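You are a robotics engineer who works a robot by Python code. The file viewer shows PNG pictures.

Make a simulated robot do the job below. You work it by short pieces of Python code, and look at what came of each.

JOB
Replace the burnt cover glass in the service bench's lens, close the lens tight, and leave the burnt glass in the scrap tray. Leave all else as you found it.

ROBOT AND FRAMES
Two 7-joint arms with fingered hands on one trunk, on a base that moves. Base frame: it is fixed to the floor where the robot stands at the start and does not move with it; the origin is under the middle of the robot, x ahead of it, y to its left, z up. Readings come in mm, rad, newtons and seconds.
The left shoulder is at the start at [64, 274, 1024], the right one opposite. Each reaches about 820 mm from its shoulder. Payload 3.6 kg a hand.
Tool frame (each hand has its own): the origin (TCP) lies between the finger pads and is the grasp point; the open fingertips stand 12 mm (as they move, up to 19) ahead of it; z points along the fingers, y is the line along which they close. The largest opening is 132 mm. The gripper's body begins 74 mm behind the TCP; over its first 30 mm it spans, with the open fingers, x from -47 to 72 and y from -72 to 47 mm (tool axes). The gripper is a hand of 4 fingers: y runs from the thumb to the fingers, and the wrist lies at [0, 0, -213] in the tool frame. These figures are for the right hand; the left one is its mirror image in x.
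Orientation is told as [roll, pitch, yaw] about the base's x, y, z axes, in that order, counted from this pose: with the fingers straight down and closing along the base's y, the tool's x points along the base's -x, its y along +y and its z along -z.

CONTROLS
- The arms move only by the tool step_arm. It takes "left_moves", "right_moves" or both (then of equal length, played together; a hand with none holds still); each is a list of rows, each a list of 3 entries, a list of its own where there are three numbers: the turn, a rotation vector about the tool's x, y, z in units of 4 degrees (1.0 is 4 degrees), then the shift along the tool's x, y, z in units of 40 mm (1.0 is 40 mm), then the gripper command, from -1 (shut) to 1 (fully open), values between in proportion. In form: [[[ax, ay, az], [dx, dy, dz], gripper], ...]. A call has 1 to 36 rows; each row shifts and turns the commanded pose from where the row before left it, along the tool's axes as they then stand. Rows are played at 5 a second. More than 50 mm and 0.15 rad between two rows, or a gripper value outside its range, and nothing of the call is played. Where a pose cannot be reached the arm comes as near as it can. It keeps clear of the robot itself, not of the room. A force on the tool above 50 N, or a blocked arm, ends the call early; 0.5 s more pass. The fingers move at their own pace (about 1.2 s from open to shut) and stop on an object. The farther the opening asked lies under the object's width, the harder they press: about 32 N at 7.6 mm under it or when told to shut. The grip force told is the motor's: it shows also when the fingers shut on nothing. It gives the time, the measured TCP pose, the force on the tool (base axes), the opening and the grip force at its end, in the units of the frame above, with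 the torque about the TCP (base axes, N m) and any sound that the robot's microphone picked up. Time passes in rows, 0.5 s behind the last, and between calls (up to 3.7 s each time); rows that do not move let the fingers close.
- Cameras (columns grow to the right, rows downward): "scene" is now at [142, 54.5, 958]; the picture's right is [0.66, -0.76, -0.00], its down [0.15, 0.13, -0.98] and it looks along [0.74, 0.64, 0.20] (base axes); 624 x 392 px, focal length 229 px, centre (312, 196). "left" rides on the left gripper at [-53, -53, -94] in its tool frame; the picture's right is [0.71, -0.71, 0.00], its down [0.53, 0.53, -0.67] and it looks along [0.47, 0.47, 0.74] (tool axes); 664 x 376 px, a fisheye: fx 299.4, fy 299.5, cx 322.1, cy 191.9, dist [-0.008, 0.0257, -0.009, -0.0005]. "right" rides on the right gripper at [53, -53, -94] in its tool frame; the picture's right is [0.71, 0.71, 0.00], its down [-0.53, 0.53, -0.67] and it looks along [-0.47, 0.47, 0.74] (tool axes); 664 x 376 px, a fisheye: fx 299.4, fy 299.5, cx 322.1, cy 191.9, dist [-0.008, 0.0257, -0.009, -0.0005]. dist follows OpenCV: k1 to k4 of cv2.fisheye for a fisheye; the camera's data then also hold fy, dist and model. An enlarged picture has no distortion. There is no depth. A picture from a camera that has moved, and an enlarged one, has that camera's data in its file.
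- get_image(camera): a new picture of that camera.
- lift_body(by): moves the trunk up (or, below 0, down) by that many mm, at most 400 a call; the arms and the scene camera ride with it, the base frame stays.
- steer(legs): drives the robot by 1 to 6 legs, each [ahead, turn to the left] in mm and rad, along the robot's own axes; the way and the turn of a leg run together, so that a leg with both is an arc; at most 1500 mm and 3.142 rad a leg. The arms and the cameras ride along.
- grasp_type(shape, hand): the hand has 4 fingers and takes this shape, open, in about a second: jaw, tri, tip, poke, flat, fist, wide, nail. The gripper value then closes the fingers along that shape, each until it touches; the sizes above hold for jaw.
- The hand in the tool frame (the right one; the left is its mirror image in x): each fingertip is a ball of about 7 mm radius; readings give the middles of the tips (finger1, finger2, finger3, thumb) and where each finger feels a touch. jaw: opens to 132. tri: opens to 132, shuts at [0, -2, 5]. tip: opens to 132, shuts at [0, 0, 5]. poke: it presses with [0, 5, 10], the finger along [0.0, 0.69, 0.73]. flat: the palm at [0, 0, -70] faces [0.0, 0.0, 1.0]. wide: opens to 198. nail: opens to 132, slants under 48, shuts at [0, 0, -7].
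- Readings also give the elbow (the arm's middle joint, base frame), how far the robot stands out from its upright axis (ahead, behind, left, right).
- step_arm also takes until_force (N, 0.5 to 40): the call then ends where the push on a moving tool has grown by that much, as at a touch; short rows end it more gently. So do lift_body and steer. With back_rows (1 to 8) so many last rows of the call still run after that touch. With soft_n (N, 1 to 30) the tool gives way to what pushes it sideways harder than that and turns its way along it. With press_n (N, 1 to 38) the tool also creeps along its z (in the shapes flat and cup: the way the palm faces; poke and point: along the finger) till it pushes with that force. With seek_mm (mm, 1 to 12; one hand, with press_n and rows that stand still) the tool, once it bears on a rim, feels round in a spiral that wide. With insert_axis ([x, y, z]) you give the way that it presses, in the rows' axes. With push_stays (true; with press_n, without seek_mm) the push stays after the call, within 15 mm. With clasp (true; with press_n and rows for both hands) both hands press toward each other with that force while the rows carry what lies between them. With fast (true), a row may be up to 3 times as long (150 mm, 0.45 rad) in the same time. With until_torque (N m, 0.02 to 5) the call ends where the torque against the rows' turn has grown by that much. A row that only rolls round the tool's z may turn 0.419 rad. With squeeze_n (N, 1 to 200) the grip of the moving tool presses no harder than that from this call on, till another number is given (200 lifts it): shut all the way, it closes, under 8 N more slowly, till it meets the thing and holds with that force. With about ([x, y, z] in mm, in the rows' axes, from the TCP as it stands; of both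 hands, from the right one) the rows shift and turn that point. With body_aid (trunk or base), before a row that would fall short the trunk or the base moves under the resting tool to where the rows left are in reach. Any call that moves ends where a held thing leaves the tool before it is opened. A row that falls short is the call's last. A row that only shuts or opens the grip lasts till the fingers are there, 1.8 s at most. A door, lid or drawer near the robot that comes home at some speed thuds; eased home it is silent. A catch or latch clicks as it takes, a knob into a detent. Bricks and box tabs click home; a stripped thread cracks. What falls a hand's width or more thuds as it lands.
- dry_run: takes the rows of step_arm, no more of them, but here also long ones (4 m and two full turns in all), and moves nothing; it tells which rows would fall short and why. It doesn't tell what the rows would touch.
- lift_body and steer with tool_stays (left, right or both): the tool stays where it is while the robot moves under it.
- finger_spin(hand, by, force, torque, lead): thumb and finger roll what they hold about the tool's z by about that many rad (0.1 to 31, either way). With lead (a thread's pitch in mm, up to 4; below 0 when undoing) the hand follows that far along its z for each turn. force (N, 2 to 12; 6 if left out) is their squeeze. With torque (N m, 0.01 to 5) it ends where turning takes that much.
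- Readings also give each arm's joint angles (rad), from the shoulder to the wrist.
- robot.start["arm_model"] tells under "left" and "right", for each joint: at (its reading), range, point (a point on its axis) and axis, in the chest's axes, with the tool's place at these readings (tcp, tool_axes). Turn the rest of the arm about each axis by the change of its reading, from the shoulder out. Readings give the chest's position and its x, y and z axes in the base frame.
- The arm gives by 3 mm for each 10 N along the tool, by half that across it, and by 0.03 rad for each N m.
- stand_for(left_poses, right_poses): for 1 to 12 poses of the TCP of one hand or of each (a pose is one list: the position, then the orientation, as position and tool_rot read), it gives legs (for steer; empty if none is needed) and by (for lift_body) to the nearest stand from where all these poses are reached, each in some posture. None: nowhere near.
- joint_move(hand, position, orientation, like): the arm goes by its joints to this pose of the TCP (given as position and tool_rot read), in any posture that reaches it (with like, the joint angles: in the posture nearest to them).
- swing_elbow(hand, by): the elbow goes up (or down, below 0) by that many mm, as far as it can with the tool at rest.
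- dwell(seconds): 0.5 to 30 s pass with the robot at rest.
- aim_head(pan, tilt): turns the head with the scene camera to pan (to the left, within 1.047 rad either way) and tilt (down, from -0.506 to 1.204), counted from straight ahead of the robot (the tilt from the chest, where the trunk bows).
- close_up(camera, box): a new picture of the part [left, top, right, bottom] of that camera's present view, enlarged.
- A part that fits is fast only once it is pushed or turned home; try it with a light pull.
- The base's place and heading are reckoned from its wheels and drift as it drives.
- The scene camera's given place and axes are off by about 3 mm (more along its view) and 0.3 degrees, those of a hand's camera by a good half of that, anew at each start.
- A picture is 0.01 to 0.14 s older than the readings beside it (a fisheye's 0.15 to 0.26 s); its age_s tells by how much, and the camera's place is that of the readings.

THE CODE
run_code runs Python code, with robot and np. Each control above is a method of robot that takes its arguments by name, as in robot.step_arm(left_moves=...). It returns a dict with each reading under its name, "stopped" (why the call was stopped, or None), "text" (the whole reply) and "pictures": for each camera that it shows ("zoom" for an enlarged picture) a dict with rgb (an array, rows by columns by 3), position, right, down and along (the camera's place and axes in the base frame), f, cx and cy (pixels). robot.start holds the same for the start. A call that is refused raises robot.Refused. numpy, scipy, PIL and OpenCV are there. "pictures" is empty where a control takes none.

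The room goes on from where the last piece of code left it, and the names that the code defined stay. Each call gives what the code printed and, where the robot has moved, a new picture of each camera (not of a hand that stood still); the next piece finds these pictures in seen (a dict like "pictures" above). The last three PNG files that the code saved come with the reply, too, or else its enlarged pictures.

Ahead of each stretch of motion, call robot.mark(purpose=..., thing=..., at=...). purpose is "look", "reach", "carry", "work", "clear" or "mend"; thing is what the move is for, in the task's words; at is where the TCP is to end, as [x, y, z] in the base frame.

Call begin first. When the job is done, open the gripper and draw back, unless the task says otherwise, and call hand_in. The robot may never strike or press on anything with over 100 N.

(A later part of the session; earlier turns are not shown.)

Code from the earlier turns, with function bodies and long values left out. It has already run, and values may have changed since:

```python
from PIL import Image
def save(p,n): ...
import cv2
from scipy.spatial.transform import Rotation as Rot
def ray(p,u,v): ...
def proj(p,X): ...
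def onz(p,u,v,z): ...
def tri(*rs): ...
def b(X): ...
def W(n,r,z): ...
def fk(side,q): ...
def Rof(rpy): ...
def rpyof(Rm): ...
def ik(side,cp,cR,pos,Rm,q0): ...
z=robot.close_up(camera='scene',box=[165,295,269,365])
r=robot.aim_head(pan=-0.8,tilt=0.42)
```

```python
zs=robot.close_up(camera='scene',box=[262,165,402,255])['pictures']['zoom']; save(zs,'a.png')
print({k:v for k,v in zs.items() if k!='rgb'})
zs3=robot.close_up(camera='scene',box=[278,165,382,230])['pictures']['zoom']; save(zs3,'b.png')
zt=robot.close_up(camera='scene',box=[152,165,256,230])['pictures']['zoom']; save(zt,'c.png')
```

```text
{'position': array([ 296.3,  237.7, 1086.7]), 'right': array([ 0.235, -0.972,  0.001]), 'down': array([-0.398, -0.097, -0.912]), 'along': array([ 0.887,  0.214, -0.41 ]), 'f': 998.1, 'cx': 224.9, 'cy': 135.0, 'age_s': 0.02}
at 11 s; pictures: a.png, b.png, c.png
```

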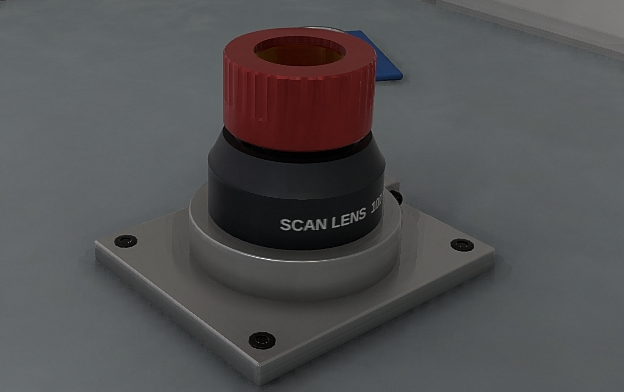

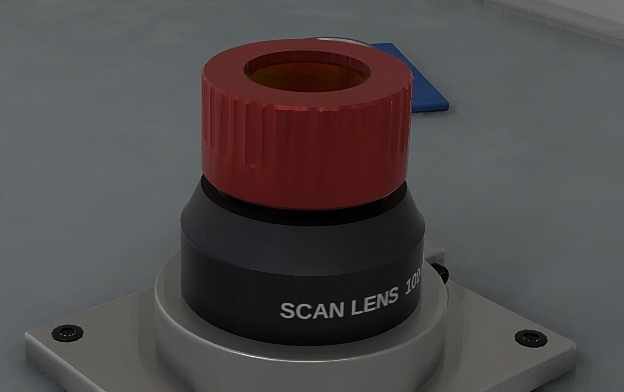

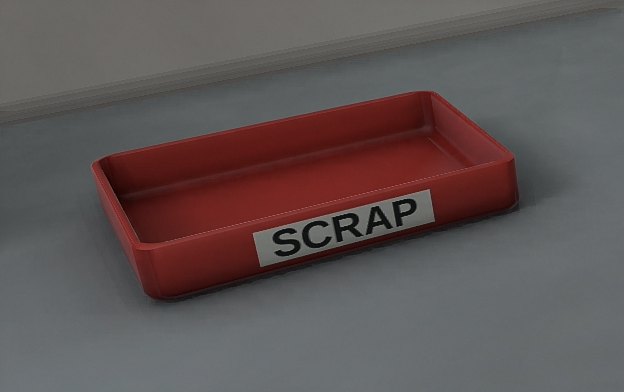

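```python
sc=[onz(zs,*q,871.6) for q in [(262,340),(462,245),(126,241)]]
print(sc,[b(s) for s in sc],(sc[1]+sc[2])/2,np.linalg.norm(sc[0]-sc[1]),np.linalg.norm(sc[0]-sc[2]))
def circ(P):
    P=np.array(P)[:,:2];A=np.c_[2*P,np.ones(len(P))];s=np.linalg.lstsq(A,(P**2).sum(1),rcond=None)[0]
    R=np.sqrt(s[2]+s[0]**2+s[1]**2);return s[:2],R,np.std(np.linalg.norm(P-s[:2],axis=1))
for z in [955,957,959]:
    print(z,circ([onz(zs3,*q,z) for q in [(244,70),(308,50),(371,70),(308,91)]]),circ([onz(zs3,*q,z) for q in [(203,72),(308,38),(412,72),(308,107)]]))
for z in [922,925,928]:print(z,onz(zs3,305,210,z))
for z in [878,882]:
    T=[onz(zt,*q,z) for q in [(90,161),(432,90),(518,158),(140,250)]];print([b(t) for t in T],np.mean(T,0))
cR=np.array(r['chest axes']).T; cp=np.array(r['chest position'])
for yaw in [-1.5,-0.8,0,0.5,1.0,1.6,2.4,3.1]:
    q,e,el=ik('right',cp,cR,np.array([656,298,945.]),Rof([0,0,yaw]),np.array([1.5,1.2,-1.4,2,1.6,-1.3,yaw-1.5])); print(yaw,q,round(e,1),b(el))
```

```text
[array([589.341, 294.537, 871.6  ]), array([675.062, 225.989, 871.6  ]), array([644.803, 364.96 , 871.6  ])] [array([598.3, 275.8, 871.6]), array([598.4, 385.5, 871.6]), array([688. , 275. , 871.6])] [659.932 295.475 871.6  ] 109.75826479142013 89.64007672378331
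955 (array([668.512, 296.777]), np.float64(18.06925222665389), np.float64(0.24384694692693176)) (array([668.089, 296.796]), np.float64(29.951666505075362), np.float64(0.10307872956762873))
957 (array([662.859, 295.88 ]), np.float64(17.79485204097869), np.float64(0.24014388015507296)) (array([662.443, 295.898]), np.float64(29.49681963332481), np.float64(0.1015133730062614))
959 (array([657.207, 294.983]), np.float64(17.520451855302436), np.float64(0.23644081338321032)) (array([656.797, 295.001]), np.float64(29.04197276155831), np.float64(0.09994801644486982))
922 [643.926 292.241 922.   ]
925 [637.594 291.247 925.   ]
928 [631.262 290.254 928.   ]
[array([962.6, 115.9, 878. ]), array([961.7, 247. , 878. ]), array([864.6, 247.8, 878. ]), array([865.4, 117.3, 878. ])] [713.25  599.192 878.   ]
[array([951.3, 115.3, 882. ]), array([950.4, 243.8, 882. ]), array([855.1, 244.6, 882. ]), array([855.9, 116.7, 882. ])] [705.259 592.263 882.   ]
-1.5 [ 2.1    0.877 -2.566  2.466  0.808 -0.713 -3.002] 136.0 [ 564.2  382.4 1358.3]
-0.8 [ 2.315  0.33  -2.566  2.513  0.662 -0.578 -3.002] 197.4 [ 538.   204.1 1388.4]
0 [ 1.285  1.463 -1.395  2.137  1.588 -1.3    0.408] 0.0 [ 486.9  557.4 1234.4]
0.5 [ 1.285  1.463 -1.395  2.137  1.588 -1.3   -0.092] 0.0 [ 487.   557.4 1234.4]
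1.0 [ 1.285  1.463 -1.395  2.136  1.588 -1.3   -0.592] 0.0 [ 487.   557.4 1234.3]
1.6 [ 1.285  1.463 -1.395  2.136  1.588 -1.3   -1.192] 0.0 [ 487.   557.4 1234.3]
2.4 [ 1.283  1.463 -1.393  2.137  1.588 -1.301 -1.991] 0.0 [ 487.   557.4 1234.1]
3.1 [ 2.12   1.216 -2.566  1.9    2.236 -0.787  3.002] 56.8 [ 516.4  476.1 1354.8]
at 11 s; pictures: none, as the robot has not moved
```

```python
last=r
def pose(rr=None):
    rr=rr or last
    return np.array(rr['right_position'],float),Rof(rr['right_tool_rot'])
def G(w): return float(np.clip(w/66-1,-1,1))
def rows_from(p0,Rm0,seq):
    rows=[];p=np.array(p0,float);Rm=Rm0
    for (pn,Rn,g) in seq:
        d=Rm.T@(np.array(pn)-p)/40; a=Rot.from_matrix(Rm.T@Rn).as_rotvec()/np.radians(4)
        rows.append([[float(x) for x in a],[float(x) for x in d],float(g)]); p=np.array(pn,float);Rm=Rn
    return rows
def ease(n,k=0.25):
    t=(np.arange(n)+0.5)/n; v=np.minimum(1,np.minimum(t,1-t)/k+0.15); s=np.cumsum(v); return s/s[-1]
def line(p0,p1,y0,y1,g0,g1,n,k=0.25):
    return [(np.array(p0)+(np.array(p1)-np.array(p0))*s,Rof([0,0,y0+(y1-y0)*s]),g0+(g1-g0)*s) for s in ease(n,k)]
def show(rr):
    print('t',rr['time_s'],'stop',rr['stopped'],'pos',rr['right_position'],'rot',rr['right_tool_rot'],'F',rr['right_wrist_force'],'T',rr['right_wrist_torque'],'w',rr['right_width'],'gf',rr['right_grip_force'])
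    print(' q',rr['right_joint angles'],'elbow',b(np.array(rr['right_elbow'])),'tips',rr['right_fingertips'])
    for l in rr['text'].split('\n'):
        k=l.split(':')[0]
        if not(k.startswith('left_') or k in('time_s','right_position','right_tool_rot','right_wrist_force','right_wrist_torque','right_width','right_grip_force','right_shape','right_fingertips','right_joint angles','right_elbow','trunk travel left (down, up)','robot x, y, heading','stands out','chest position','chest axes','head pan, tilt')): print(' ',l)
def go(seq,start=None,**kw):
    global last
    p0,Rm0=start or pose()
    last=robot.step_arm(right_moves=rows_from(p0,Rm0,seq),**kw); show(last); return last
C=np.array([660,295.5,0.])
p0,Rm0=pose()
seq=line(p0,C+[0,0,1015],1.035,-2.3,1,G(92),30,0.15)
rows=rows_from(p0,Rm0,seq); print(max(np.linalg.norm(x[0]) for x in rows)*np.radians(4))
print(robot.dry_run(right_moves=rows)['text'])
```

```text
0.12464700996677762
every row is in reach
right fingertips at the last pose, as now bent (base frame): [[707.0, 348.0, 1011.0], [713.0, 247.0, 1012.0], [611.0, 241.0, 1011.0], [605.0, 343.0, 1011.0]]
at 11 s; pictures: scene
```

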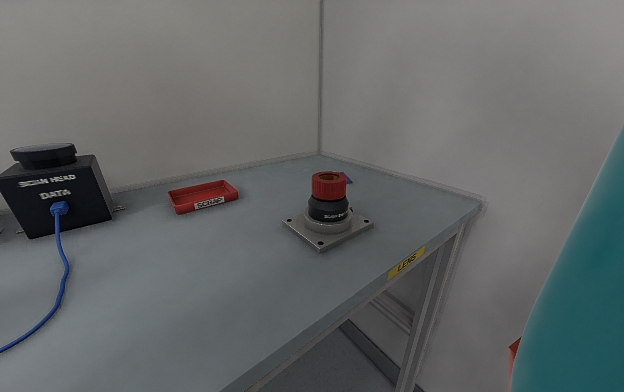

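```python
robot.mark(purpose='reach',thing='lens cap',at=[660,295.5,1015])
go(seq)
```

```text
t 17.5 stop None pos [660.2, 293.2, 1017.4] rot [0.005, 0.001, -2.301] F [0.3, 0.5, -0.7] T [0.0, 0.02, -0.04] w 92.3 gf 0.2
 q [2.119, 1.484, -2.189, 2.133, 1.874, -1.145, 2.583] elbow [ 466.   532.4 1344.3] tips [[52.9, -0.2, 3.9], [-0.5, 52.4, 4.7], [-53.4, -0.7, 6.1], [0.2, -53.7, 5.7]]
  right joints allow a turn about the tool's z of: [0.524, -5.585]
at 18 s; pictures: scene, right
```

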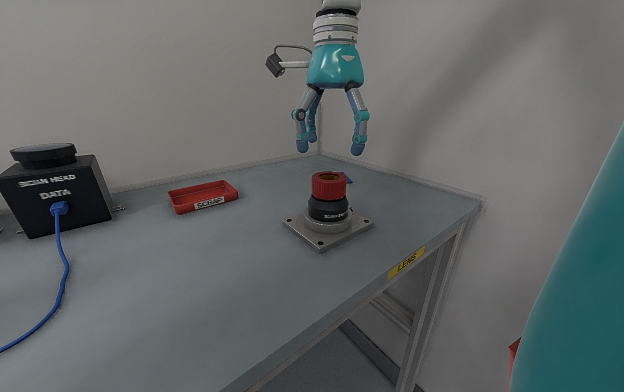

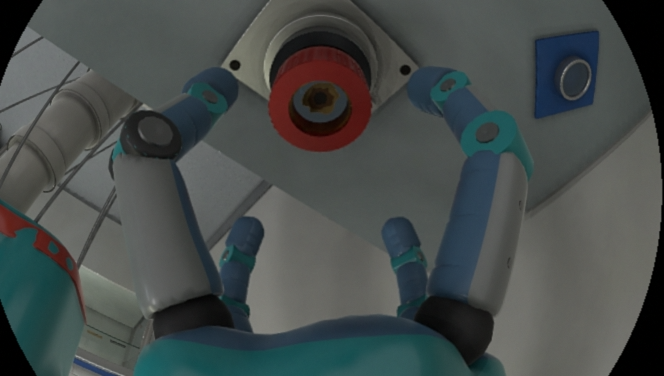

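```python
zr=robot.close_up(camera='right',box=[225,10,415,170])['pictures']['zoom']; save(zr,'a.png')
print({k:v for k,v in zr.items() if k!='rgb'})
zsp=robot.close_up(camera='right',box=[525,25,615,120])['pictures']['zoom']; save(zsp,'b.png')
zs4=robot.close_up(camera='scene',box=[250,105,410,205])['pictures']['zoom']; save(zs4,'c.png')
```

```text
{'position': array([ 656.1,  371.4, 1108.6]), 'right': array([0.998, 0.056, 0.006]), 'down': array([ 0.037, -0.742,  0.669]), 'along': array([ 0.042, -0.668, -0.743]), 'f': 878.3, 'cx': 339.7, 'cy': 682.3, 'age_s': 0.236}
at 18 s; pictures: a.png, b.png, c.png
```

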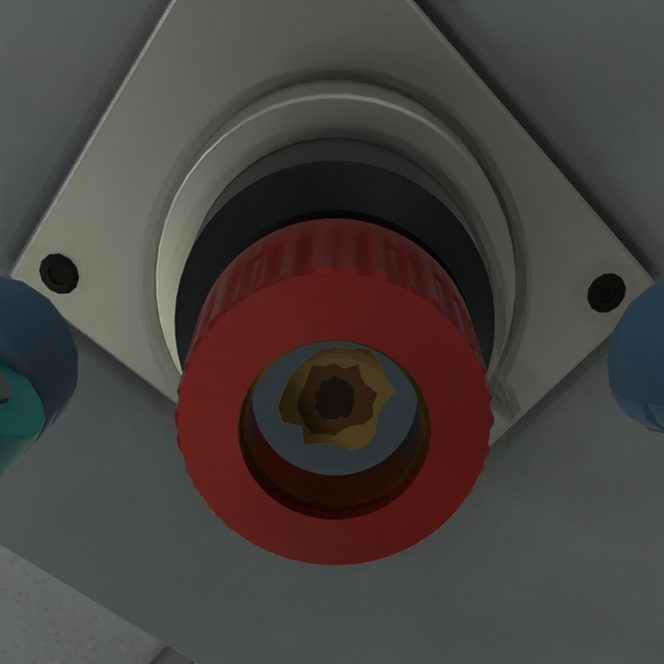

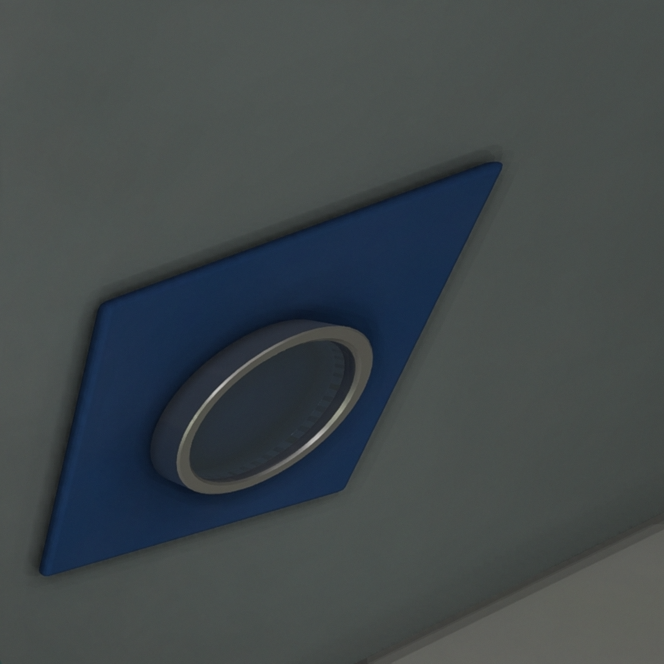

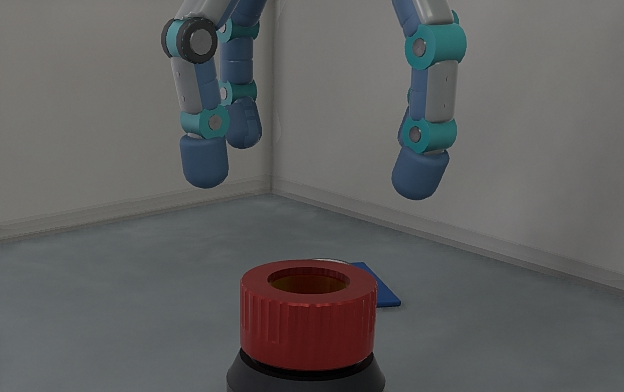

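```python
rr=robot.get_image(camera='right'); print(rr['text']); print({k:v for k,v in rr['pictures']['right'].items() if k!='rgb'})
for z in [956,958,960]:
    print(z,circ([onz(zr,*q,z) for q in [(239,432),(334,341),(431,432),(334,519)]]),circ([onz(zr,*q,z) for q in [(177,420),(334,270),(492,420),(334,565)]]))
for z in [870,872,874]:
    s=[onz(zr,*q,z) for q in [(59,273),(606,292)]];print(z,s,np.mean(s,0),np.linalg.norm(s[0]-s[1]))
for z in [874,877,880]:
    print(z,circ([onz(zsp,*q,z) for q in [(178,463),(210,494),(373,358),(340,325),(260,355),(300,455)]]))
print(tri(ray(zr,335,425),ray(zs3,308,69)))
```

```text
taken
{'position': array([ 656.1,  371.4, 1108.6]), 'right': array([0.998, 0.056, 0.006]), 'down': array([ 0.037, -0.742,  0.669]), 'along': array([ 0.042, -0.668, -0.743]), 'f': 299.4, 'cx': 322.1, 'cy': 191.9, 'fy': 299.5, 'dist': array([-0.008,  0.026, -0.009, -0.001]), 'model': 'fisheye', 'age_s': 0.236}
956 (array([660.442, 295.855]), np.float64(17.827780888348016), np.float64(0.0565025746738968)) (array([660.358, 296.133]), np.float64(29.146447412016645), np.float64(0.026236106273897046))
958 (array([660.386, 296.845]), np.float64(17.59412714145975), np.float64(0.055762042895738106)) (array([660.302, 297.12 ]), np.float64(28.764449411862063), np.float64(0.025892251670011395))
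960 (array([660.329, 297.835]), np.float64(17.360473394555278), np.float64(0.05502151111756515)) (array([660.247, 298.106]), np.float64(28.382451411692482), np.float64(0.02554839706617056))
870 [array([589.661, 294.621, 870.   ]), array([731.528, 297.581, 870.   ])] [660.594 296.101 870.   ] 141.89842964997
872 [array([590.218, 295.265, 872.   ]), array([730.896, 298.2  , 872.   ])] [660.557 296.732 872.   ] 140.70900442239275
874 [array([590.775, 295.908, 874.   ]), array([730.264, 298.819, 874.   ])] [660.519 297.363 874.   ] 139.51957919481552
874 (array([920.101, 326.9  ]), np.float64(22.946515940910345), np.float64(0.5138700718992483))
877 (array([916.725, 327.469]), np.float64(22.653082233255823), np.float64(0.5072988433582485))
880 (array([913.349, 328.038]), np.float64(22.35964852555499), np.float64(0.5007276148172874))
(array([660.769, 296.889, 957.084]), [1.65, 1.65])
at 18 s; pictures: none, as the robot has not moved
```

```python
CAM_T=np.array([53,-53,-94.])
p=robot.start['pictures']['right']; Rs=Rof(robot.start['right_tool_rot'])
CAM_R=Rs.T@np.c_[p['right'],p['down'],p['along']]; print(CAM_R, Rs.T@(p['position']-np.array(robot.start['right_position'])))
def campose(p=None):
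    p=p or robot.get_image(camera='right')['pictures']['right']
    Rm=np.c_[p['right'],p['down'],p['along']]@CAM_R.T
    U,_,V=np.linalg.svd(Rm);Rm=U@V
    return p['position']-Rm@CAM_T,Rm
pc,Rc=campose(); print(pc,rpyof(Rc))
print(robot.dry_run(right_moves=[[[0,0,0],[0,0,0],G(92)]])['text'])
C=np.array([660.4,296.6,0])
st=(np.array([659.7,295.5,1015.]),Rof([0,0,-2.3]))
robot.mark(purpose='reach',thing='lens cap',at=[660.4,296.6,946])
seq=line(st[0],C+[0,0,946],-2.3,-2.3,G(92),G(76),7,0.3)
seq+= [(C+[0,0,946],Rof([0,0,-2.3]),G(76))]
go(seq,start=st)
```

```text
[[ 0.705 -0.527 -0.475]
 [ 0.709  0.524  0.472]
 [ 0.    -0.669  0.743]] [ 54.447 -52.746 -93.846]
[ 661.134  296.574 1014.633] [ 0.005  0.004 -2.297]
every row is in reach
right fingertips at the last pose, as now bent (base frame): [[695.0, 334.0, 1011.0], [699.0, 259.0, 1012.0], [624.0, 255.0, 1010.0], [620.0, 330.0, 1011.0]]
t 19.3 stop None pos [660.3, 296.4, 947.9] rot [0.005, -0.001, -2.301] F [-0.1, -0.2, -0.2] T [0.01, 0.01, 0.0] w 76.5 gf 0.0
 q [1.916, 1.408, -2.178, 2.122, 1.723, -0.991, 2.66] elbow [ 494.5  525.  1318.5] tips [[44.0, 0.1, 5.2], [0.2, 43.5, 4.7], [-45.4, 0.4, 4.4], [0.3, -45.2, 5.1]]
  right joints allow a turn about the tool's z of: [0.349, -5.585]
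at 19 s; pictures: scene, right
```

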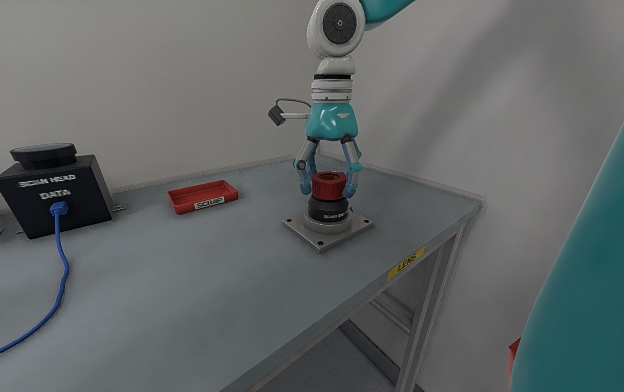

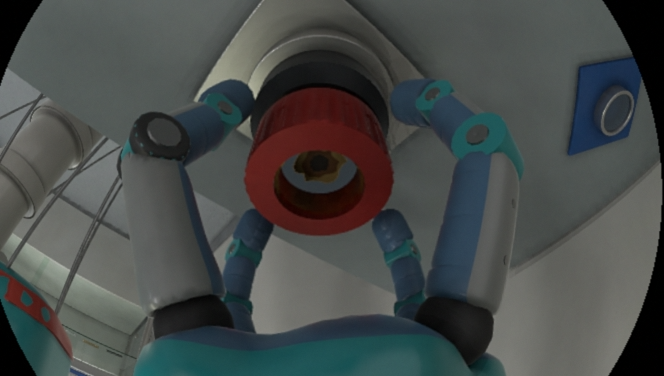

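```python
pc,Rc=campose(); print(pc,rpyof(Rc))
robot.mark(purpose='reach',thing='lens cap',at=[660.4,296.6,946])
last=robot.step_arm(right_moves=[[[0,0,0],[0,0,0],-1]]); show(last)
pc,Rc=campose(); print(pc,rpyof(Rc))
zs4=robot.close_up(camera='scene',box=[266,140,394,220])['pictures']['zoom']; save(zs4,'c.png')
```

```text
[661.893 296.935 946.626] [ 0.003  0.001 -2.297]
t 20.6 stop None pos [660.1, 296.5, 947.8] rot [0.005, 0.001, -2.302] F [-0.6, 0.8, 0.4] T [0.01, 0.07, -0.18] w 55.1 gf 32.1
 q [1.915, 1.408, -2.178, 2.124, 1.723, -0.99, 2.663] elbow [ 494.5  525.  1318.5] tips [[31.3, -0.5, 4.8], [0.5, 32.4, 5.6], [-34.0, 0.3, 5.2], [0.0, -32.9, 5.6]]
  right_mean force: [-0.22, 0.07, -0.1]
  right_touch: [[28.5, -0.1, 5.4], [-0.3, 28.2, 4.3], [-31.5, 0.9, 4.9], [-0.3, -31.8, 5.9]]
  right joints allow a turn about the tool's z of: [0.349, -5.585]
[661.629 297.075 946.387] [ 0.003  0.001 -2.299]
at 21 s; pictures: scene, right, c.png
```

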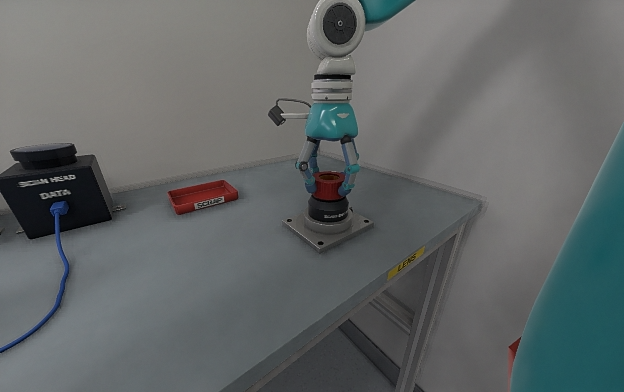

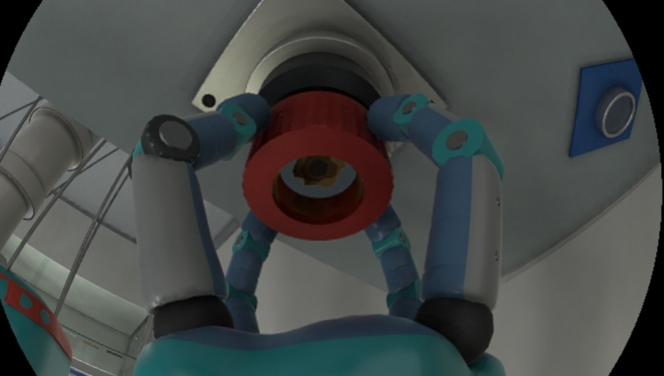

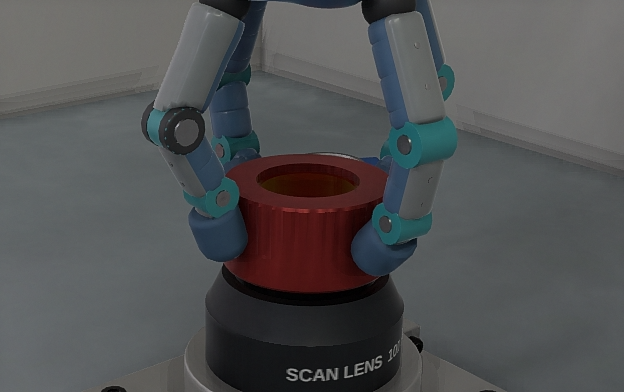

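```python
robot.mark(purpose='work',thing='lens cap',at=[660.4,296.6,948])
n=24; s=np.diff(np.r_[0,ease(n,0.25)])
rows=[[[0,0,float(-5.4*x/np.radians(4))],[0,0,float(-1.8*x/40)],-1] for x in s]
print(max(s)*5.4)
rows+=[[[0,0,0],[0,0,0],-1]]*2
last=robot.step_arm(right_moves=rows,about=[-0.7,0.3,0],until_torque=3.0); show(last)
pc,Rc=campose(); print(pc,rpyof(Rc))
zs5=robot.close_up(camera='scene',box=[266,140,394,220])['pictures']['zoom']; save(zs5,'c.png')
```

```text
0.2745762711864412
t 25.9 stop None pos [660.8, 296.4, 947.5] rot [0.005, -0.001, 3.102] F [0.0, 3.0, -2.3] T [0.05, 0.0, -0.04] w 54.8 gf 31.3
 q [1.723, 1.461, -1.93, 2.133, 1.676, -1.101, -2.724] elbow [ 487.1  540.4 1292.2] tips [[32.2, -0.2, 3.4], [0.4, 32.5, 4.2], [-34.0, 0.3, 5.2], [0.0, -32.9, 5.6]]
  right_mean force: [-0.12, 2.53, -1.4]
  right_touch: [[29.3, 0.3, 5.0], [-0.7, 27.6, 3.4], [-29.9, 0.7, 5.1], [0.4, -31.6, 4.7]]
  right joints allow a turn about the tool's z of: [5.76, -0.175]
[660.277 295.384 947.329] [ 0.004 -0.001  3.104]
at 26 s; pictures: scene, right, c.png
```

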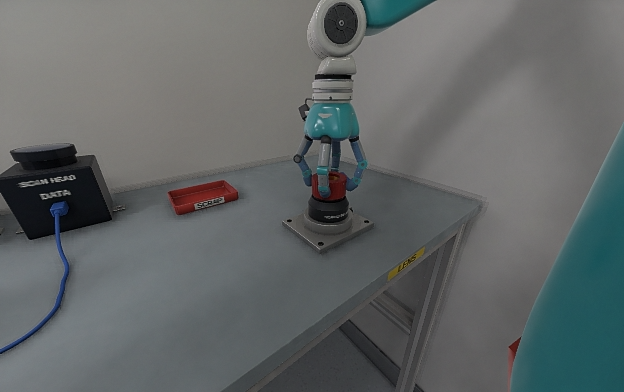

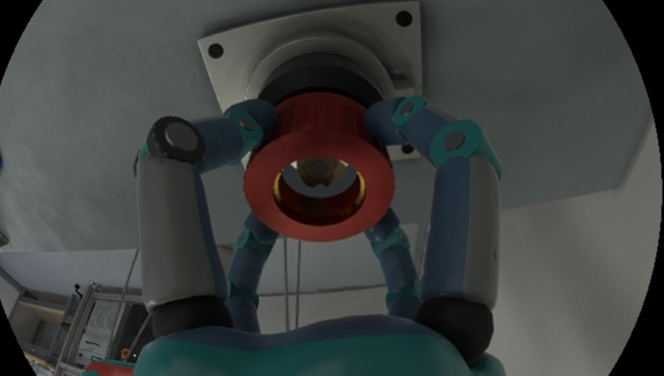

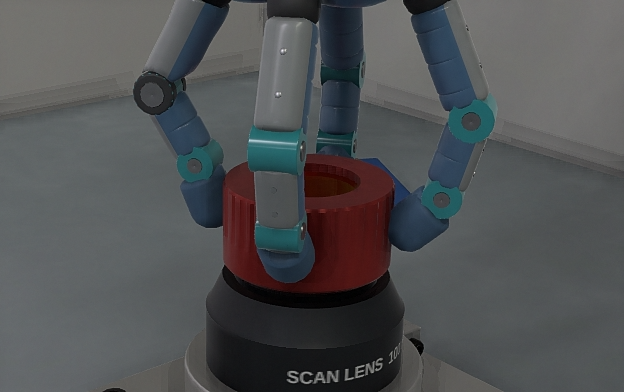

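```python
def rel(dlist,g,Rm=None):
    Rm=pose()[1] if Rm is None else Rm
    Rm=Rof([0,0,rpyof(Rm)[2]])
    return [[[0,0,0],[float(x) for x in Rm.T@np.array(d,float)/40],float(g)] for d in dlist]
robot.mark(purpose='work',thing='lens cap',at=[660.6,296.6,956])
last=robot.step_arm(right_moves=rel([[0,0.6,1],[0,0,1.5],[0,0,1.5],[0,0,2],[0,0,2]],-1),until_force=6); show(last)
pc,Rc=campose(); print(pc,rpyof(Rc))
zs6=robot.close_up(camera='scene',box=[266,140,394,220])['pictures']['zoom']; save(zs6,'c.png')
```

```text
t 27.3 stop stopped in row 4 (right hand): the force on the tool changed by as much as was asked; the commanded pose now lies on the row's line, as far along as the tool got pos [661.0, 296.4, 947.3] rot [0.004, -0.001, 3.1] F [-2.4, 1.8, 0.7] T [0.02, 0.02, -0.02] w 54.8 gf 32.2
 q [1.717, 1.461, -1.927, 2.129, 1.677, -1.1, -2.728] elbow [ 487.1  540.4 1292.2] tips [[32.2, -0.2, 3.4], [0.4, 32.5, 4.2], [-34.0, 0.3, 5.2], [0.0, -32.9, 5.6]]
  right_touch: [[28.1, 0.1, 4.0], [-0.5, 28.7, 4.1], [-31.6, 0.4, 4.9], [-0.2, -30.9, 5.3]]
  right joints allow a turn about the tool's z of: [5.76, -0.175]
  stopped in row 4 (right hand): the force on the tool changed by as much as was asked; the commanded pose now lies on the row's line, as far along as the tool got
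[660.057 297.694 947.002] [ 0.003 -0.003  3.102]
at 27 s; pictures: scene, c.png
```

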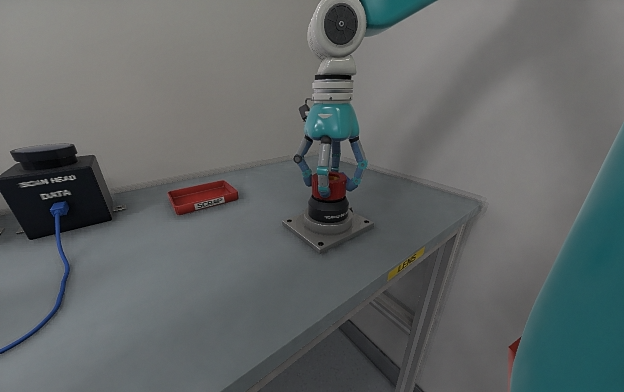

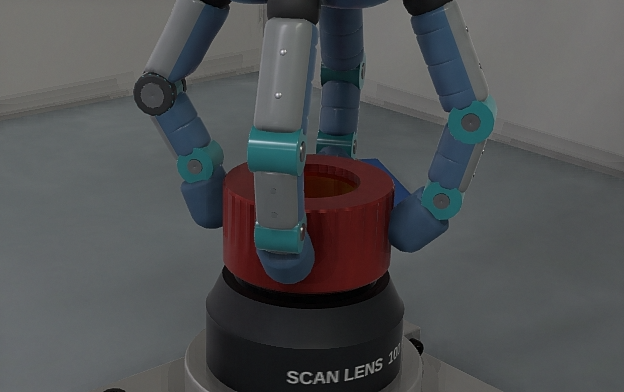

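```python
def crop(p,x0,y0,x1,y1,s=3):
    return cv2.resize(p['rgb'][y0:y1,x0:x1],None,fx=s,fy=s,interpolation=cv2.INTER_CUBIC)
im=np.hstack([crop(zs4,210,140,410,330),crop(zs6,210,140,410,330)])
Image.fromarray(np.clip(im.astype(float)*1.8,0,255).astype(np.uint8)).save('a.png')
for z_ in (zs4,zs5,zs6):
    a=z_['rgb'].astype(float); red=a[...,0]-a[...,1]
    print(np.round(red[286:298,335:345].mean(1)), np.round(red[148:160,308:314].mean(1)), z_['position'], z_['along'])
```

```text
[52. 51. 48. 39. 27. 13.  4.  2.  0.  0.  0.  1.] [-5. -5. -6. -6. -2.  9. 25. 35. 38. 39. 40. 40.] [ 296.2  237.8 1086.8] [ 0.887  0.214 -0.41 ]
[54. 54. 51. 43. 31. 17.  6.  1.  0. -0. -0. -1.] [-5. -5. -6. -6. -3.  8. 24. 34. 37. 37. 37. 38.] [ 296.7  238.1 1087.7] [ 0.886  0.214 -0.41 ]
[55. 54. 53. 47. 36. 22.  9.  2. -0. -0. -1. -1.] [-6. -6. -6. -6. -5.  3. 16. 29. 35. 37. 36. 37.] [ 296.3  237.9 1087.9] [ 0.887  0.214 -0.41 ]
at 27 s; pictures: a.png
```

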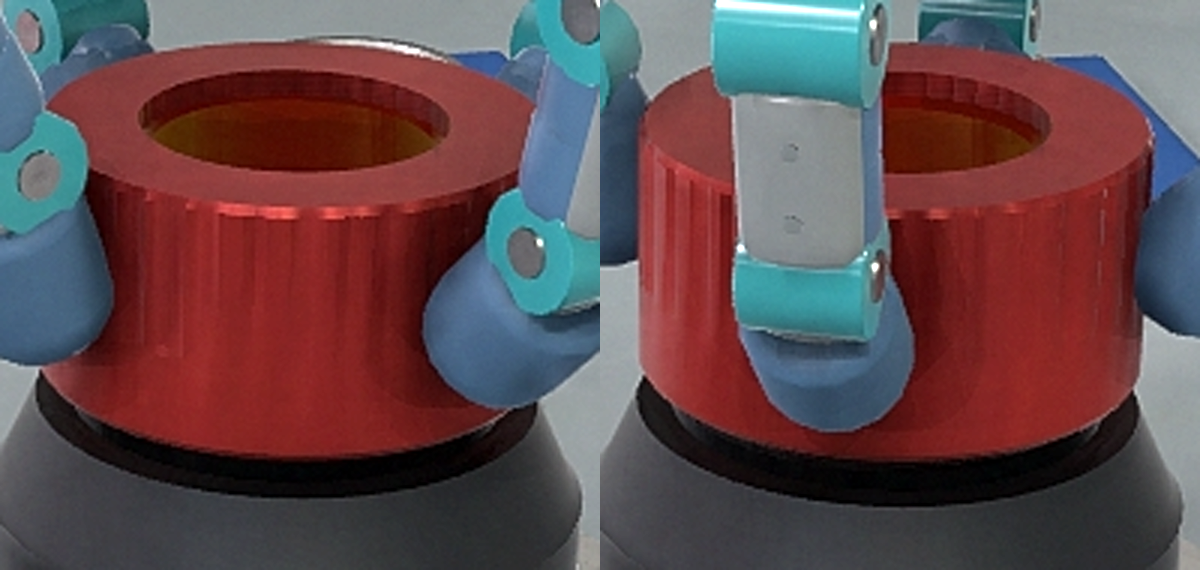

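```python
def turnrows(a,n,g,dz=0,k=0.2):
    s=np.diff(np.r_[0,ease(n,k)])
    return [[[0,0,float(-a*x/np.radians(4))],[0,0,float(-dz*x/40)],float(g)] for x in s]   # a>0: counter-clockwise from above; dz>0: up
robot.mark(purpose='work',thing='lens cap',at=[660.6,296.6,949])
rows=[[[0,0,0],[0,0,0],G(76)]]+turnrows(-5.55,17,G(76))+[[[0,0,0],[0,0,0],-1]]
print(max(abs(x[0][2]) for x in rows)*np.radians(4))
last=robot.step_arm(right_moves=rows,about=[-0.4,0.4,0]); show(last)
rows=turnrows(5.55,20,-1,dz=2.2)+[[[0,0,0],[0,0,0],-1]]*3
last=robot.step_arm(right_moves=rows,about=[-0.4,0.4,0],until_torque=2.0); show(last)
pc,Rc=campose(); print(pc,rpyof(Rc))
zs7=robot.close_up(camera='scene',box=[266,140,394,220])['pictures']['zoom']
im=np.hstack([crop(zs6,210,140,410,330),crop(zs7,210,140,410,330)])
Image.fromarray(np.clip(im.astype(float)*1.8,0,255).astype(np.uint8)).save('a.png')
```

```text
0.38152042054185237
t 33.4 stop None pos [660.0, 296.2, 947.0] rot [0.001, -0.002, -2.447] F [-1.9, 1.5, -0.5] T [0.04, 0.0, -0.04] w 54.2 gf 31.8
 q [1.841, 1.428, -2.087, 2.126, 1.703, -1.03, 2.817] elbow [ 491.7  529.1 1307.1] tips [[31.9, 0.1, 5.3], [0.5, 31.9, 5.2], [-33.4, 0.9, 4.8], [-0.3, -32.3, 4.3]]
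  right_touch: [[29.5, 0.0, 4.7], [0.2, 28.9, 4.8], [-30.1, -0.3, 5.2], [0.2, -30.0, 5.6]]
  right joints allow a turn about the tool's z of: [0.175, -5.76]
t 38.1 stop None pos [659.7, 295.7, 948.3] rot [0.006, -0.004, 3.104] F [-3.7, 1.7, -0.6] T [0.01, -0.02, -0.04] w 53.5 gf 32.0
 q [1.696, 1.461, -1.899, 2.128, 1.676, -1.112, -2.73] elbow [ 492.9  540.2 1288.8] tips [[32.4, -0.1, 4.4], [-0.2, 31.8, 4.4], [-32.8, -0.2, 4.5], [-0.3, -32.3, 4.3]]
  right_mean force: [-3.67, 1.63, -0.19]
  right_touch: [[29.3, 0.3, 4.1], [0.3, 29.4, 3.2], [-29.9, -0.4, 4.2], [1.0, -29.8, 4.7]]
  right joints allow a turn about the tool's z of: [5.76, -0.175]
[659.499 297.458 946.885] [ 0.004 -0.002  3.106]
at 38 s; pictures: scene, a.png
```

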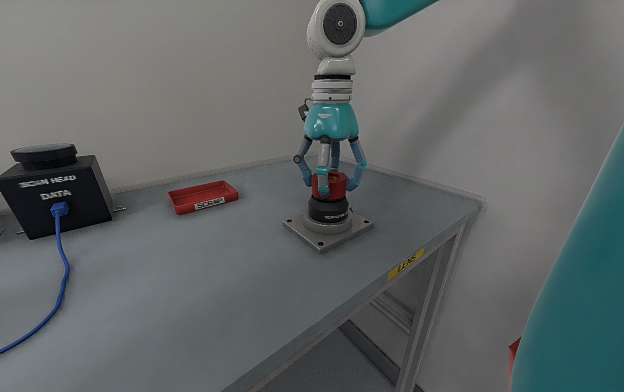

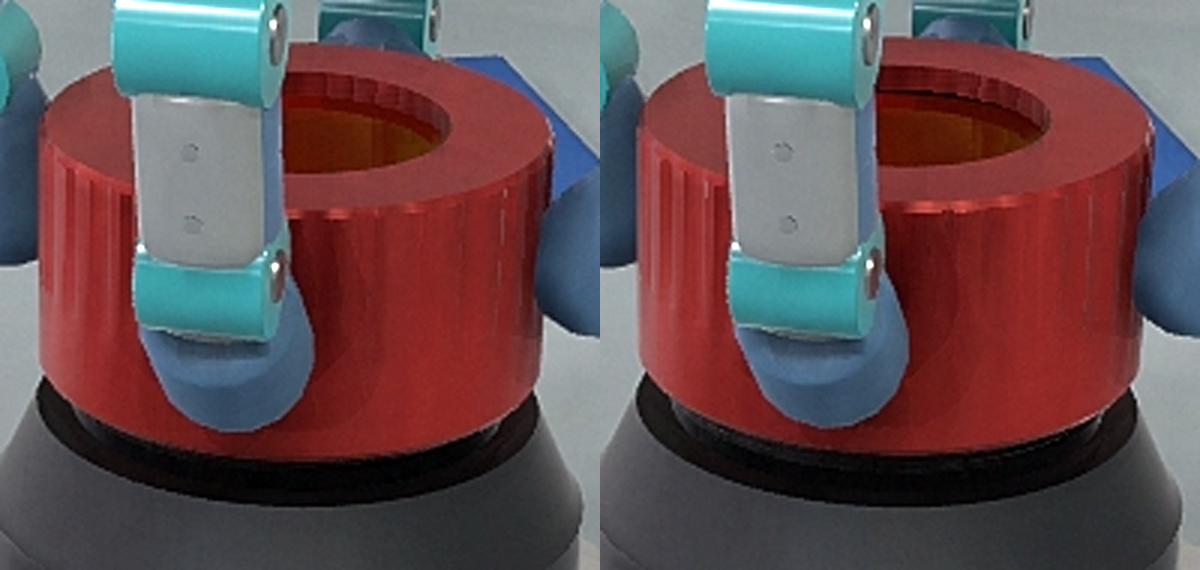

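```python
robot.mark(purpose='work',thing='lens cap',at=[659.3,296.3,960])
last=robot.step_arm(right_moves=rel([[-0.7,0.3,0.5],[0,0,1.5],[0,0,1.5],[0,0,2],[0,0,3],[0,0,3]],-1)+[[[0,0,0],[0,0,0],-1]]*2,until_force=6); show(last)
pc,Rc=campose(); print(pc,rpyof(Rc))
zs8=robot.close_up(camera='scene',box=[266,140,394,220])['pictures']['zoom']; save(zs8,'c.png')
```

```text
t 39.5 stop stopped in row 4 (right hand): the force on the tool changed by as much as was asked; the commanded pose now lies on the row's line, as far along as the tool got pos [659.6, 295.6, 948.3] rot [0.005, -0.003, 3.1] F [-0.1, 1.7, 0.2] T [0.02, 0.02, -0.01] w 53.5 gf 31.8
 q [1.693, 1.463, -1.895, 2.131, 1.67, -1.114, -2.721] elbow [ 492.9  540.2 1288.8] tips [[32.4, -0.1, 4.4], [-0.2, 31.8, 4.4], [-32.8, -0.2, 4.5], [-0.3, -32.3, 4.3]]
  right_touch: [[28.4, 0.2, 4.7], [-0.5, 28.9, 4.3], [-29.6, -0.2, 4.1], [0.5, -30.5, 5.3]]
  right joints allow a turn about the tool's z of: [5.76, -0.175]
  stopped in row 4 (right hand): the force on the tool changed by as much as was asked; the commanded pose now lies on the row's line, as far along as the tool got
[659.463 297.377 946.449] [ 0.003 -0.001  3.101]
at 40 s; pictures: scene, c.png
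```

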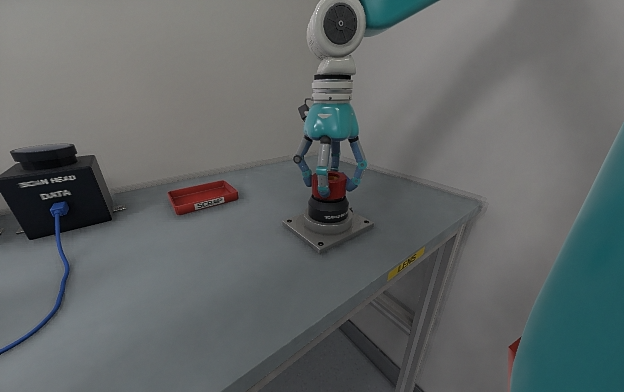

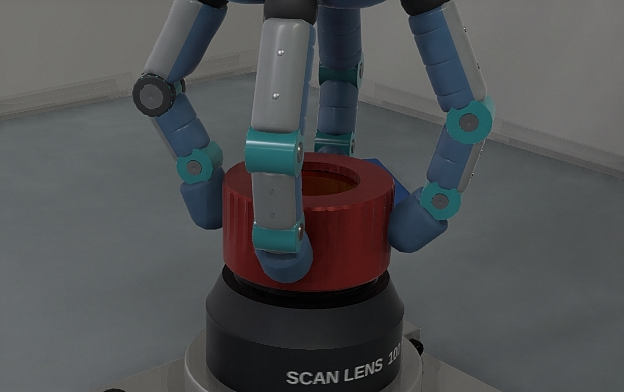

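```python
robot.mark(purpose='work',thing='lens cap',at=[659.6,296.2,952])
rows=[[[0,0,0],[0,0,0],G(76)]]+turnrows(-5.55,17,G(76))+[[[0,0,0],[0,0,0],-1]]
last=robot.step_arm(right_moves=rows,about=[-0.2,0.0,0]); show(last)
rows=turnrows(5.55,20,-1,dz=4.0)+[[[0,0,0],[0,0,0],-1]]*3
last=robot.step_arm(right_moves=rows,about=[-0.2,0.0,0],until_torque=2.0); show(last)
pc,Rc=campose(); print(pc,rpyof(Rc))
zs9=robot.close_up(camera='scene',box=[266,140,394,220])['pictures']['zoom']
im=np.hstack([crop(zs8,210,140,410,330),crop(zs9,210,140,410,330)])
Image.fromarray(np.clip(im.astype(float)*1.8,0,255).astype(np.uint8)).save('a.png')
```

```text
t 46.0 stop None pos [659.8, 295.8, 948.7] rot [0.002, -0.004, -2.448] F [-0.6, 0.9, -0.3] T [0.0, 0.01, 0.01] w 54.4 gf 32.0
 q [1.805, 1.44, -2.035, 2.126, 1.698, -1.054, 2.815] elbow [ 495.6  532.8 1307. ] tips [[32.4, -0.1, 4.4], [-0.2, 31.8, 4.4], [-32.5, 0.0, 4.1], [-0.1, -33.0, 3.8]]
  right_touch: [[29.6, -0.2, 4.0], [0.2, 29.1, 4.1], [-28.9, -0.6, 5.5], [0.0, -30.3, 4.1]]
  right joints allow a turn about the tool's z of: [0.175, -5.76]
t 51.1 stop None pos [661.0, 295.3, 948.7] rot [0.002, 0.001, 3.101] F [-3.0, 1.4, -3.2] T [0.02, 0.06, 0.0] w 54.4 gf 31.9
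 q [1.684, 1.468, -1.878, 2.135, 1.669, -1.122, -2.721] elbow [ 488.   537.8 1287.3] tips [[32.4, -0.1, 4.4], [-0.2, 31.8, 4.4], [-32.5, 0.0, 4.1], [-0.1, -33.0, 3.8]]
  right_mean force: [-3.07, 1.82, -3.24]
  right_touch: [[28.9, -0.3, 3.8], [0.4, 28.7, 4.1], [-28.9, -0.1, 5.1], [-0.6, -30.5, 3.7]]
  right joints allow a turn about the tool's z of: [5.76, -0.175]
[660.188 297.299 950.084] [0.002 0.002 3.104]
at 51 s; pictures: scene, a.png
```

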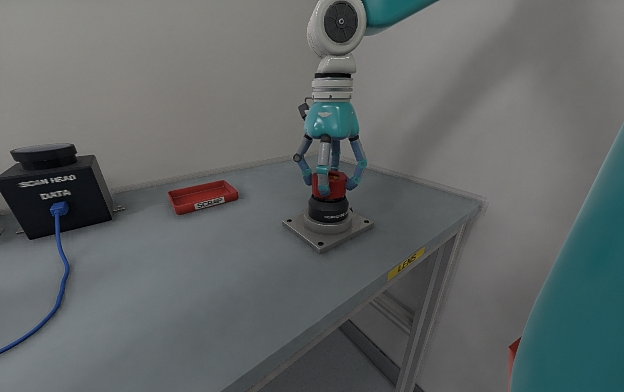

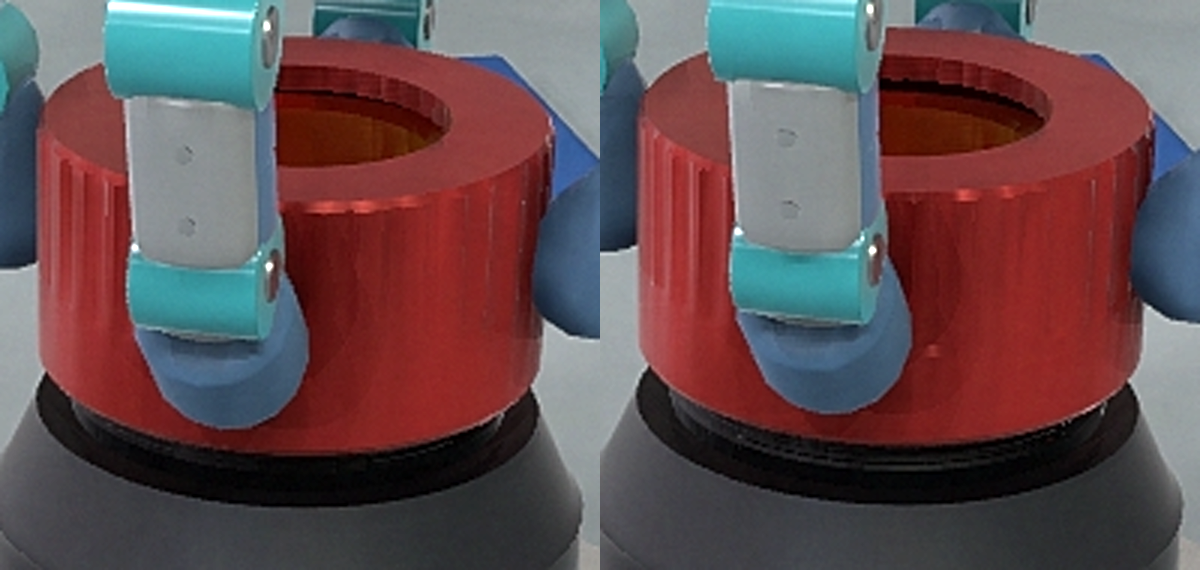

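```python
def stroke_off(dz=4.0,down=1.5,shift=(0,0)):
    global last
    rows=[[[0,0,0],[0,0,0],G(76)]]+turnrows(-5.55,17,G(76),dz=-down)+[[[0,0,0],[0,0,0],-1]]
    rows[0][1]=rel([[shift[0],shift[1],0]],0)[0][1]
    last=robot.step_arm(right_moves=rows,about=[-0.1,0.0,0]); show(last)
    rows=turnrows(5.55,20,-1,dz=dz)+[[[0,0,0],[0,0,0],-1]]*3
    last=robot.step_arm(right_moves=rows,about=[-0.1,0.0,0],until_torque=2.0); show(last)
    pc,Rc=campose(); print(pc,rpyof(Rc))
robot.mark(purpose='work',thing='lens cap',at=[659.8,296.2,953])
stroke_off(4.0,2.5,(-0.3,0.2))
zs10=robot.close_up(camera='scene',box=[266,140,394,220])['pictures']['zoom']
im=np.hstack([crop(zs9,210,140,410,330),crop(zs10,210,140,410,330)])
Image.fromarray(np.clip(im.astype(float)*1.8,0,255).astype(np.uint8)).save('a.png')
```

```text
t 57.6 stop None pos [659.4, 297.4, 948.8] rot [0.002, -0.002, -2.45] F [-0.2, 1.4, 0.3] T [0.06, 0.06, 0.08] w 53.2 gf 32.1
 q [1.798, 1.442, -2.026, 2.128, 1.693, -1.058, 2.822] elbow [ 489.6  532.9 1300.9] tips [[32.5, 0.2, 4.9], [0.2, 31.9, 5.1], [-32.5, 0.0, 4.1], [-0.1, -32.9, 5.5]]
  right_touch: [[28.5, 0.3, 4.7], [-0.2, 28.8, 5.1], [-30.3, 0.5, 4.8], [0.2, -30.7, 5.2]]
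  right joints allow a turn about the tool's z of: [0.175, -5.76]
t 62.3 stop None pos [659.0, 297.1, 953.1] rot [0.001, 0.003, 3.098] F [-0.1, -0.5, -0.8] T [0.03, 0.02, 0.01] w 53.8 gf 31.7
 q [1.672, 1.473, -1.847, 2.135, 1.672, -1.143, -2.717] elbow [ 487.1  543.1 1283.8] tips [[31.9, -0.5, 5.2], [-0.4, 33.3, 3.5], [-33.1, 0.1, 3.3], [-0.1, -32.9, 5.5]]
  right_mean force: [0.12, -0.02, -0.13]
  right_touch: [[29.1, -0.2, 5.7], [-0.3, 29.7, 4.5], [-30.2, -0.3, 4.1], [0.1, -28.8, 4.7]]
  right joints allow a turn about the tool's z of: [5.76, -0.175]
[659.403 297.15  951.518] [0.001 0.    3.101]
at 62 s; pictures: scene, right, a.png
```

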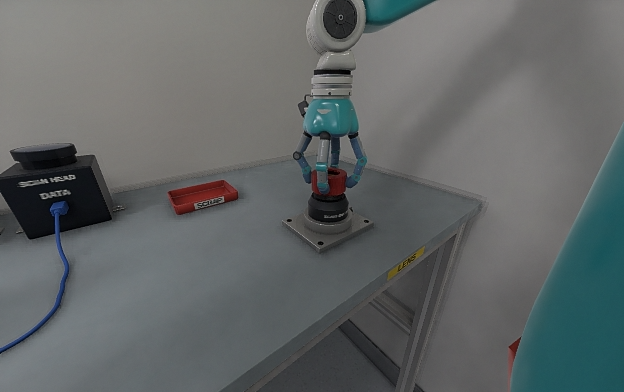

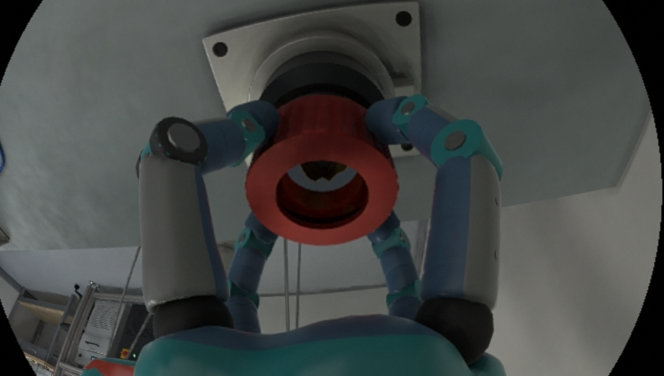

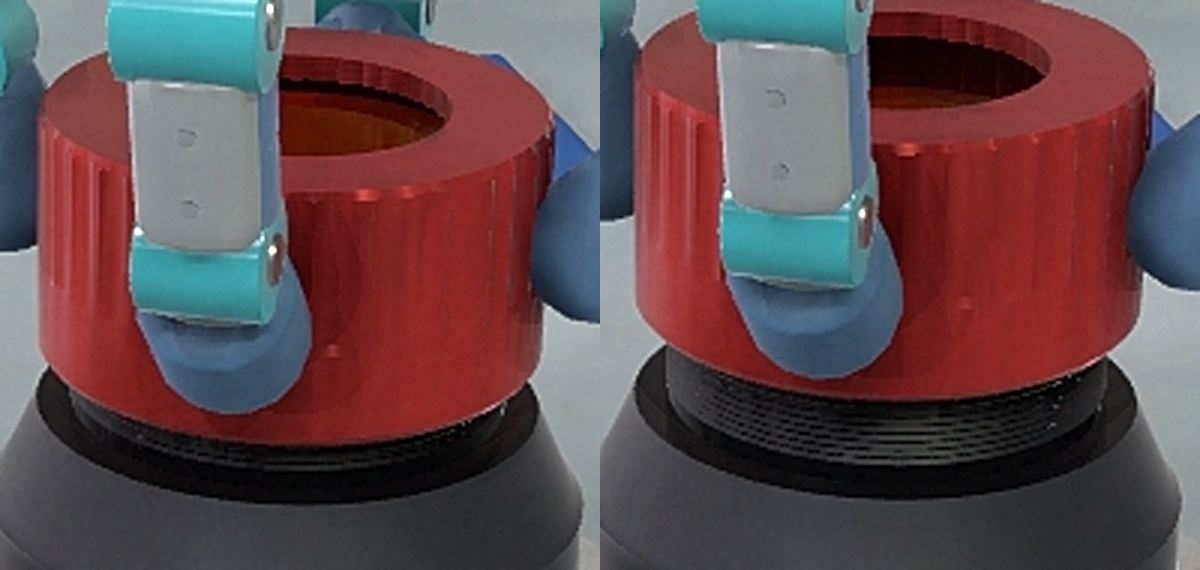

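```python
CAP_OFF=dict(read=last['right_position'],cam=campose()[0],tips=last['right_fingertips'])
zcap_off=robot.close_up(camera='right',box=[215,20,425,255])['pictures']['zoom']
robot.mark(purpose='carry',thing='lens cap',at=[659.4,297,995])
last=robot.step_arm(right_moves=rel([[0,0,d] for d in (3,5,5,5,5,5,6,8)],-1),until_force=5); show(last)
pc,Rc=campose(); print(pc,rpyof(Rc))
zs11=robot.close_up(camera='scene',box=[276,145,380,210])['pictures']['zoom']; save(zs11,'c.png')
```

```text
t 64.6 stop None pos [659.0, 295.0, 995.6] rot [0.001, 0.003, 3.097] F [-0.4, 0.1, -0.2] T [0.02, 0.0, 0.01] w 53.6 gf 31.9
 q [1.778, 1.52, -1.831, 2.143, 1.77, -1.234, -2.754] elbow [ 474.2  547.6 1303.3] tips [[31.9, -0.5, 5.2], [0.7, 32.8, 4.2], [-33.1, 0.1, 3.3], [0.0, -31.9, 4.1]]
  right_touch: [[28.8, 0.1, 5.6], [0.0, 28.9, 3.8], [-29.4, 0.0, 4.1], [-0.1, -28.9, 4.6]]
  right joints allow a turn about the tool's z of: [5.76, -0.175]
[659.811 295.374 995.026] [0.001 0.004 3.1  ]
at 65 s; pictures: scene, right, c.png
```

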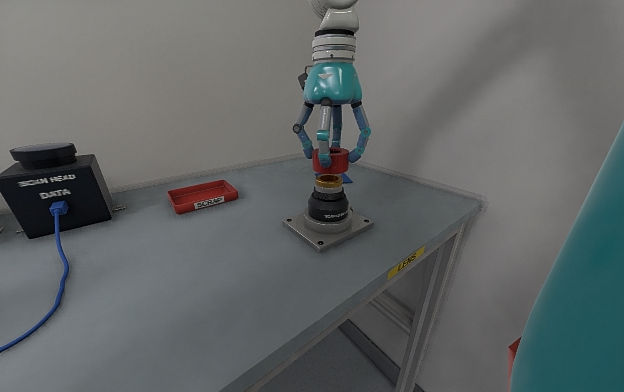

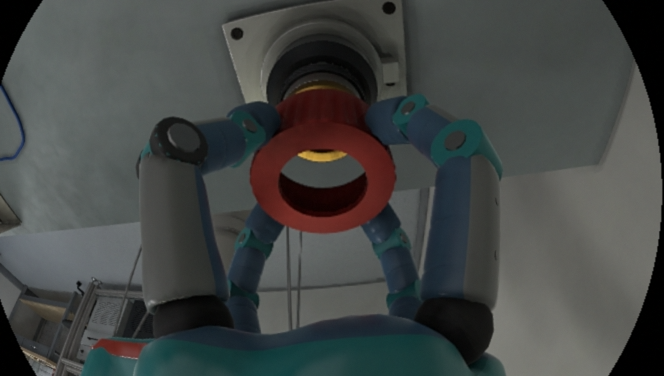

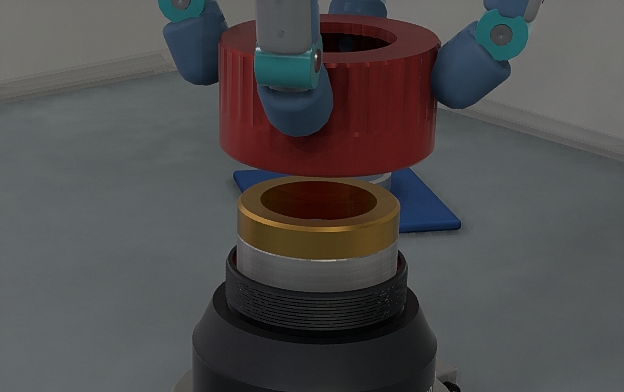

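```python
zc=robot.close_up(camera='right',box=[215,20,425,255])['pictures']['zoom']
Image.fromarray(np.hstack([zcap_off['rgb'],zc['rgb']])).save('a.png')
zs12=robot.close_up(camera='scene',box=[276,130,380,195])['pictures']['zoom']; save(zs12,'c.png')
print(zc['rgb'].shape)
```

```text
(664, 664, 3)
at 65 s; pictures: a.png, c.png
```

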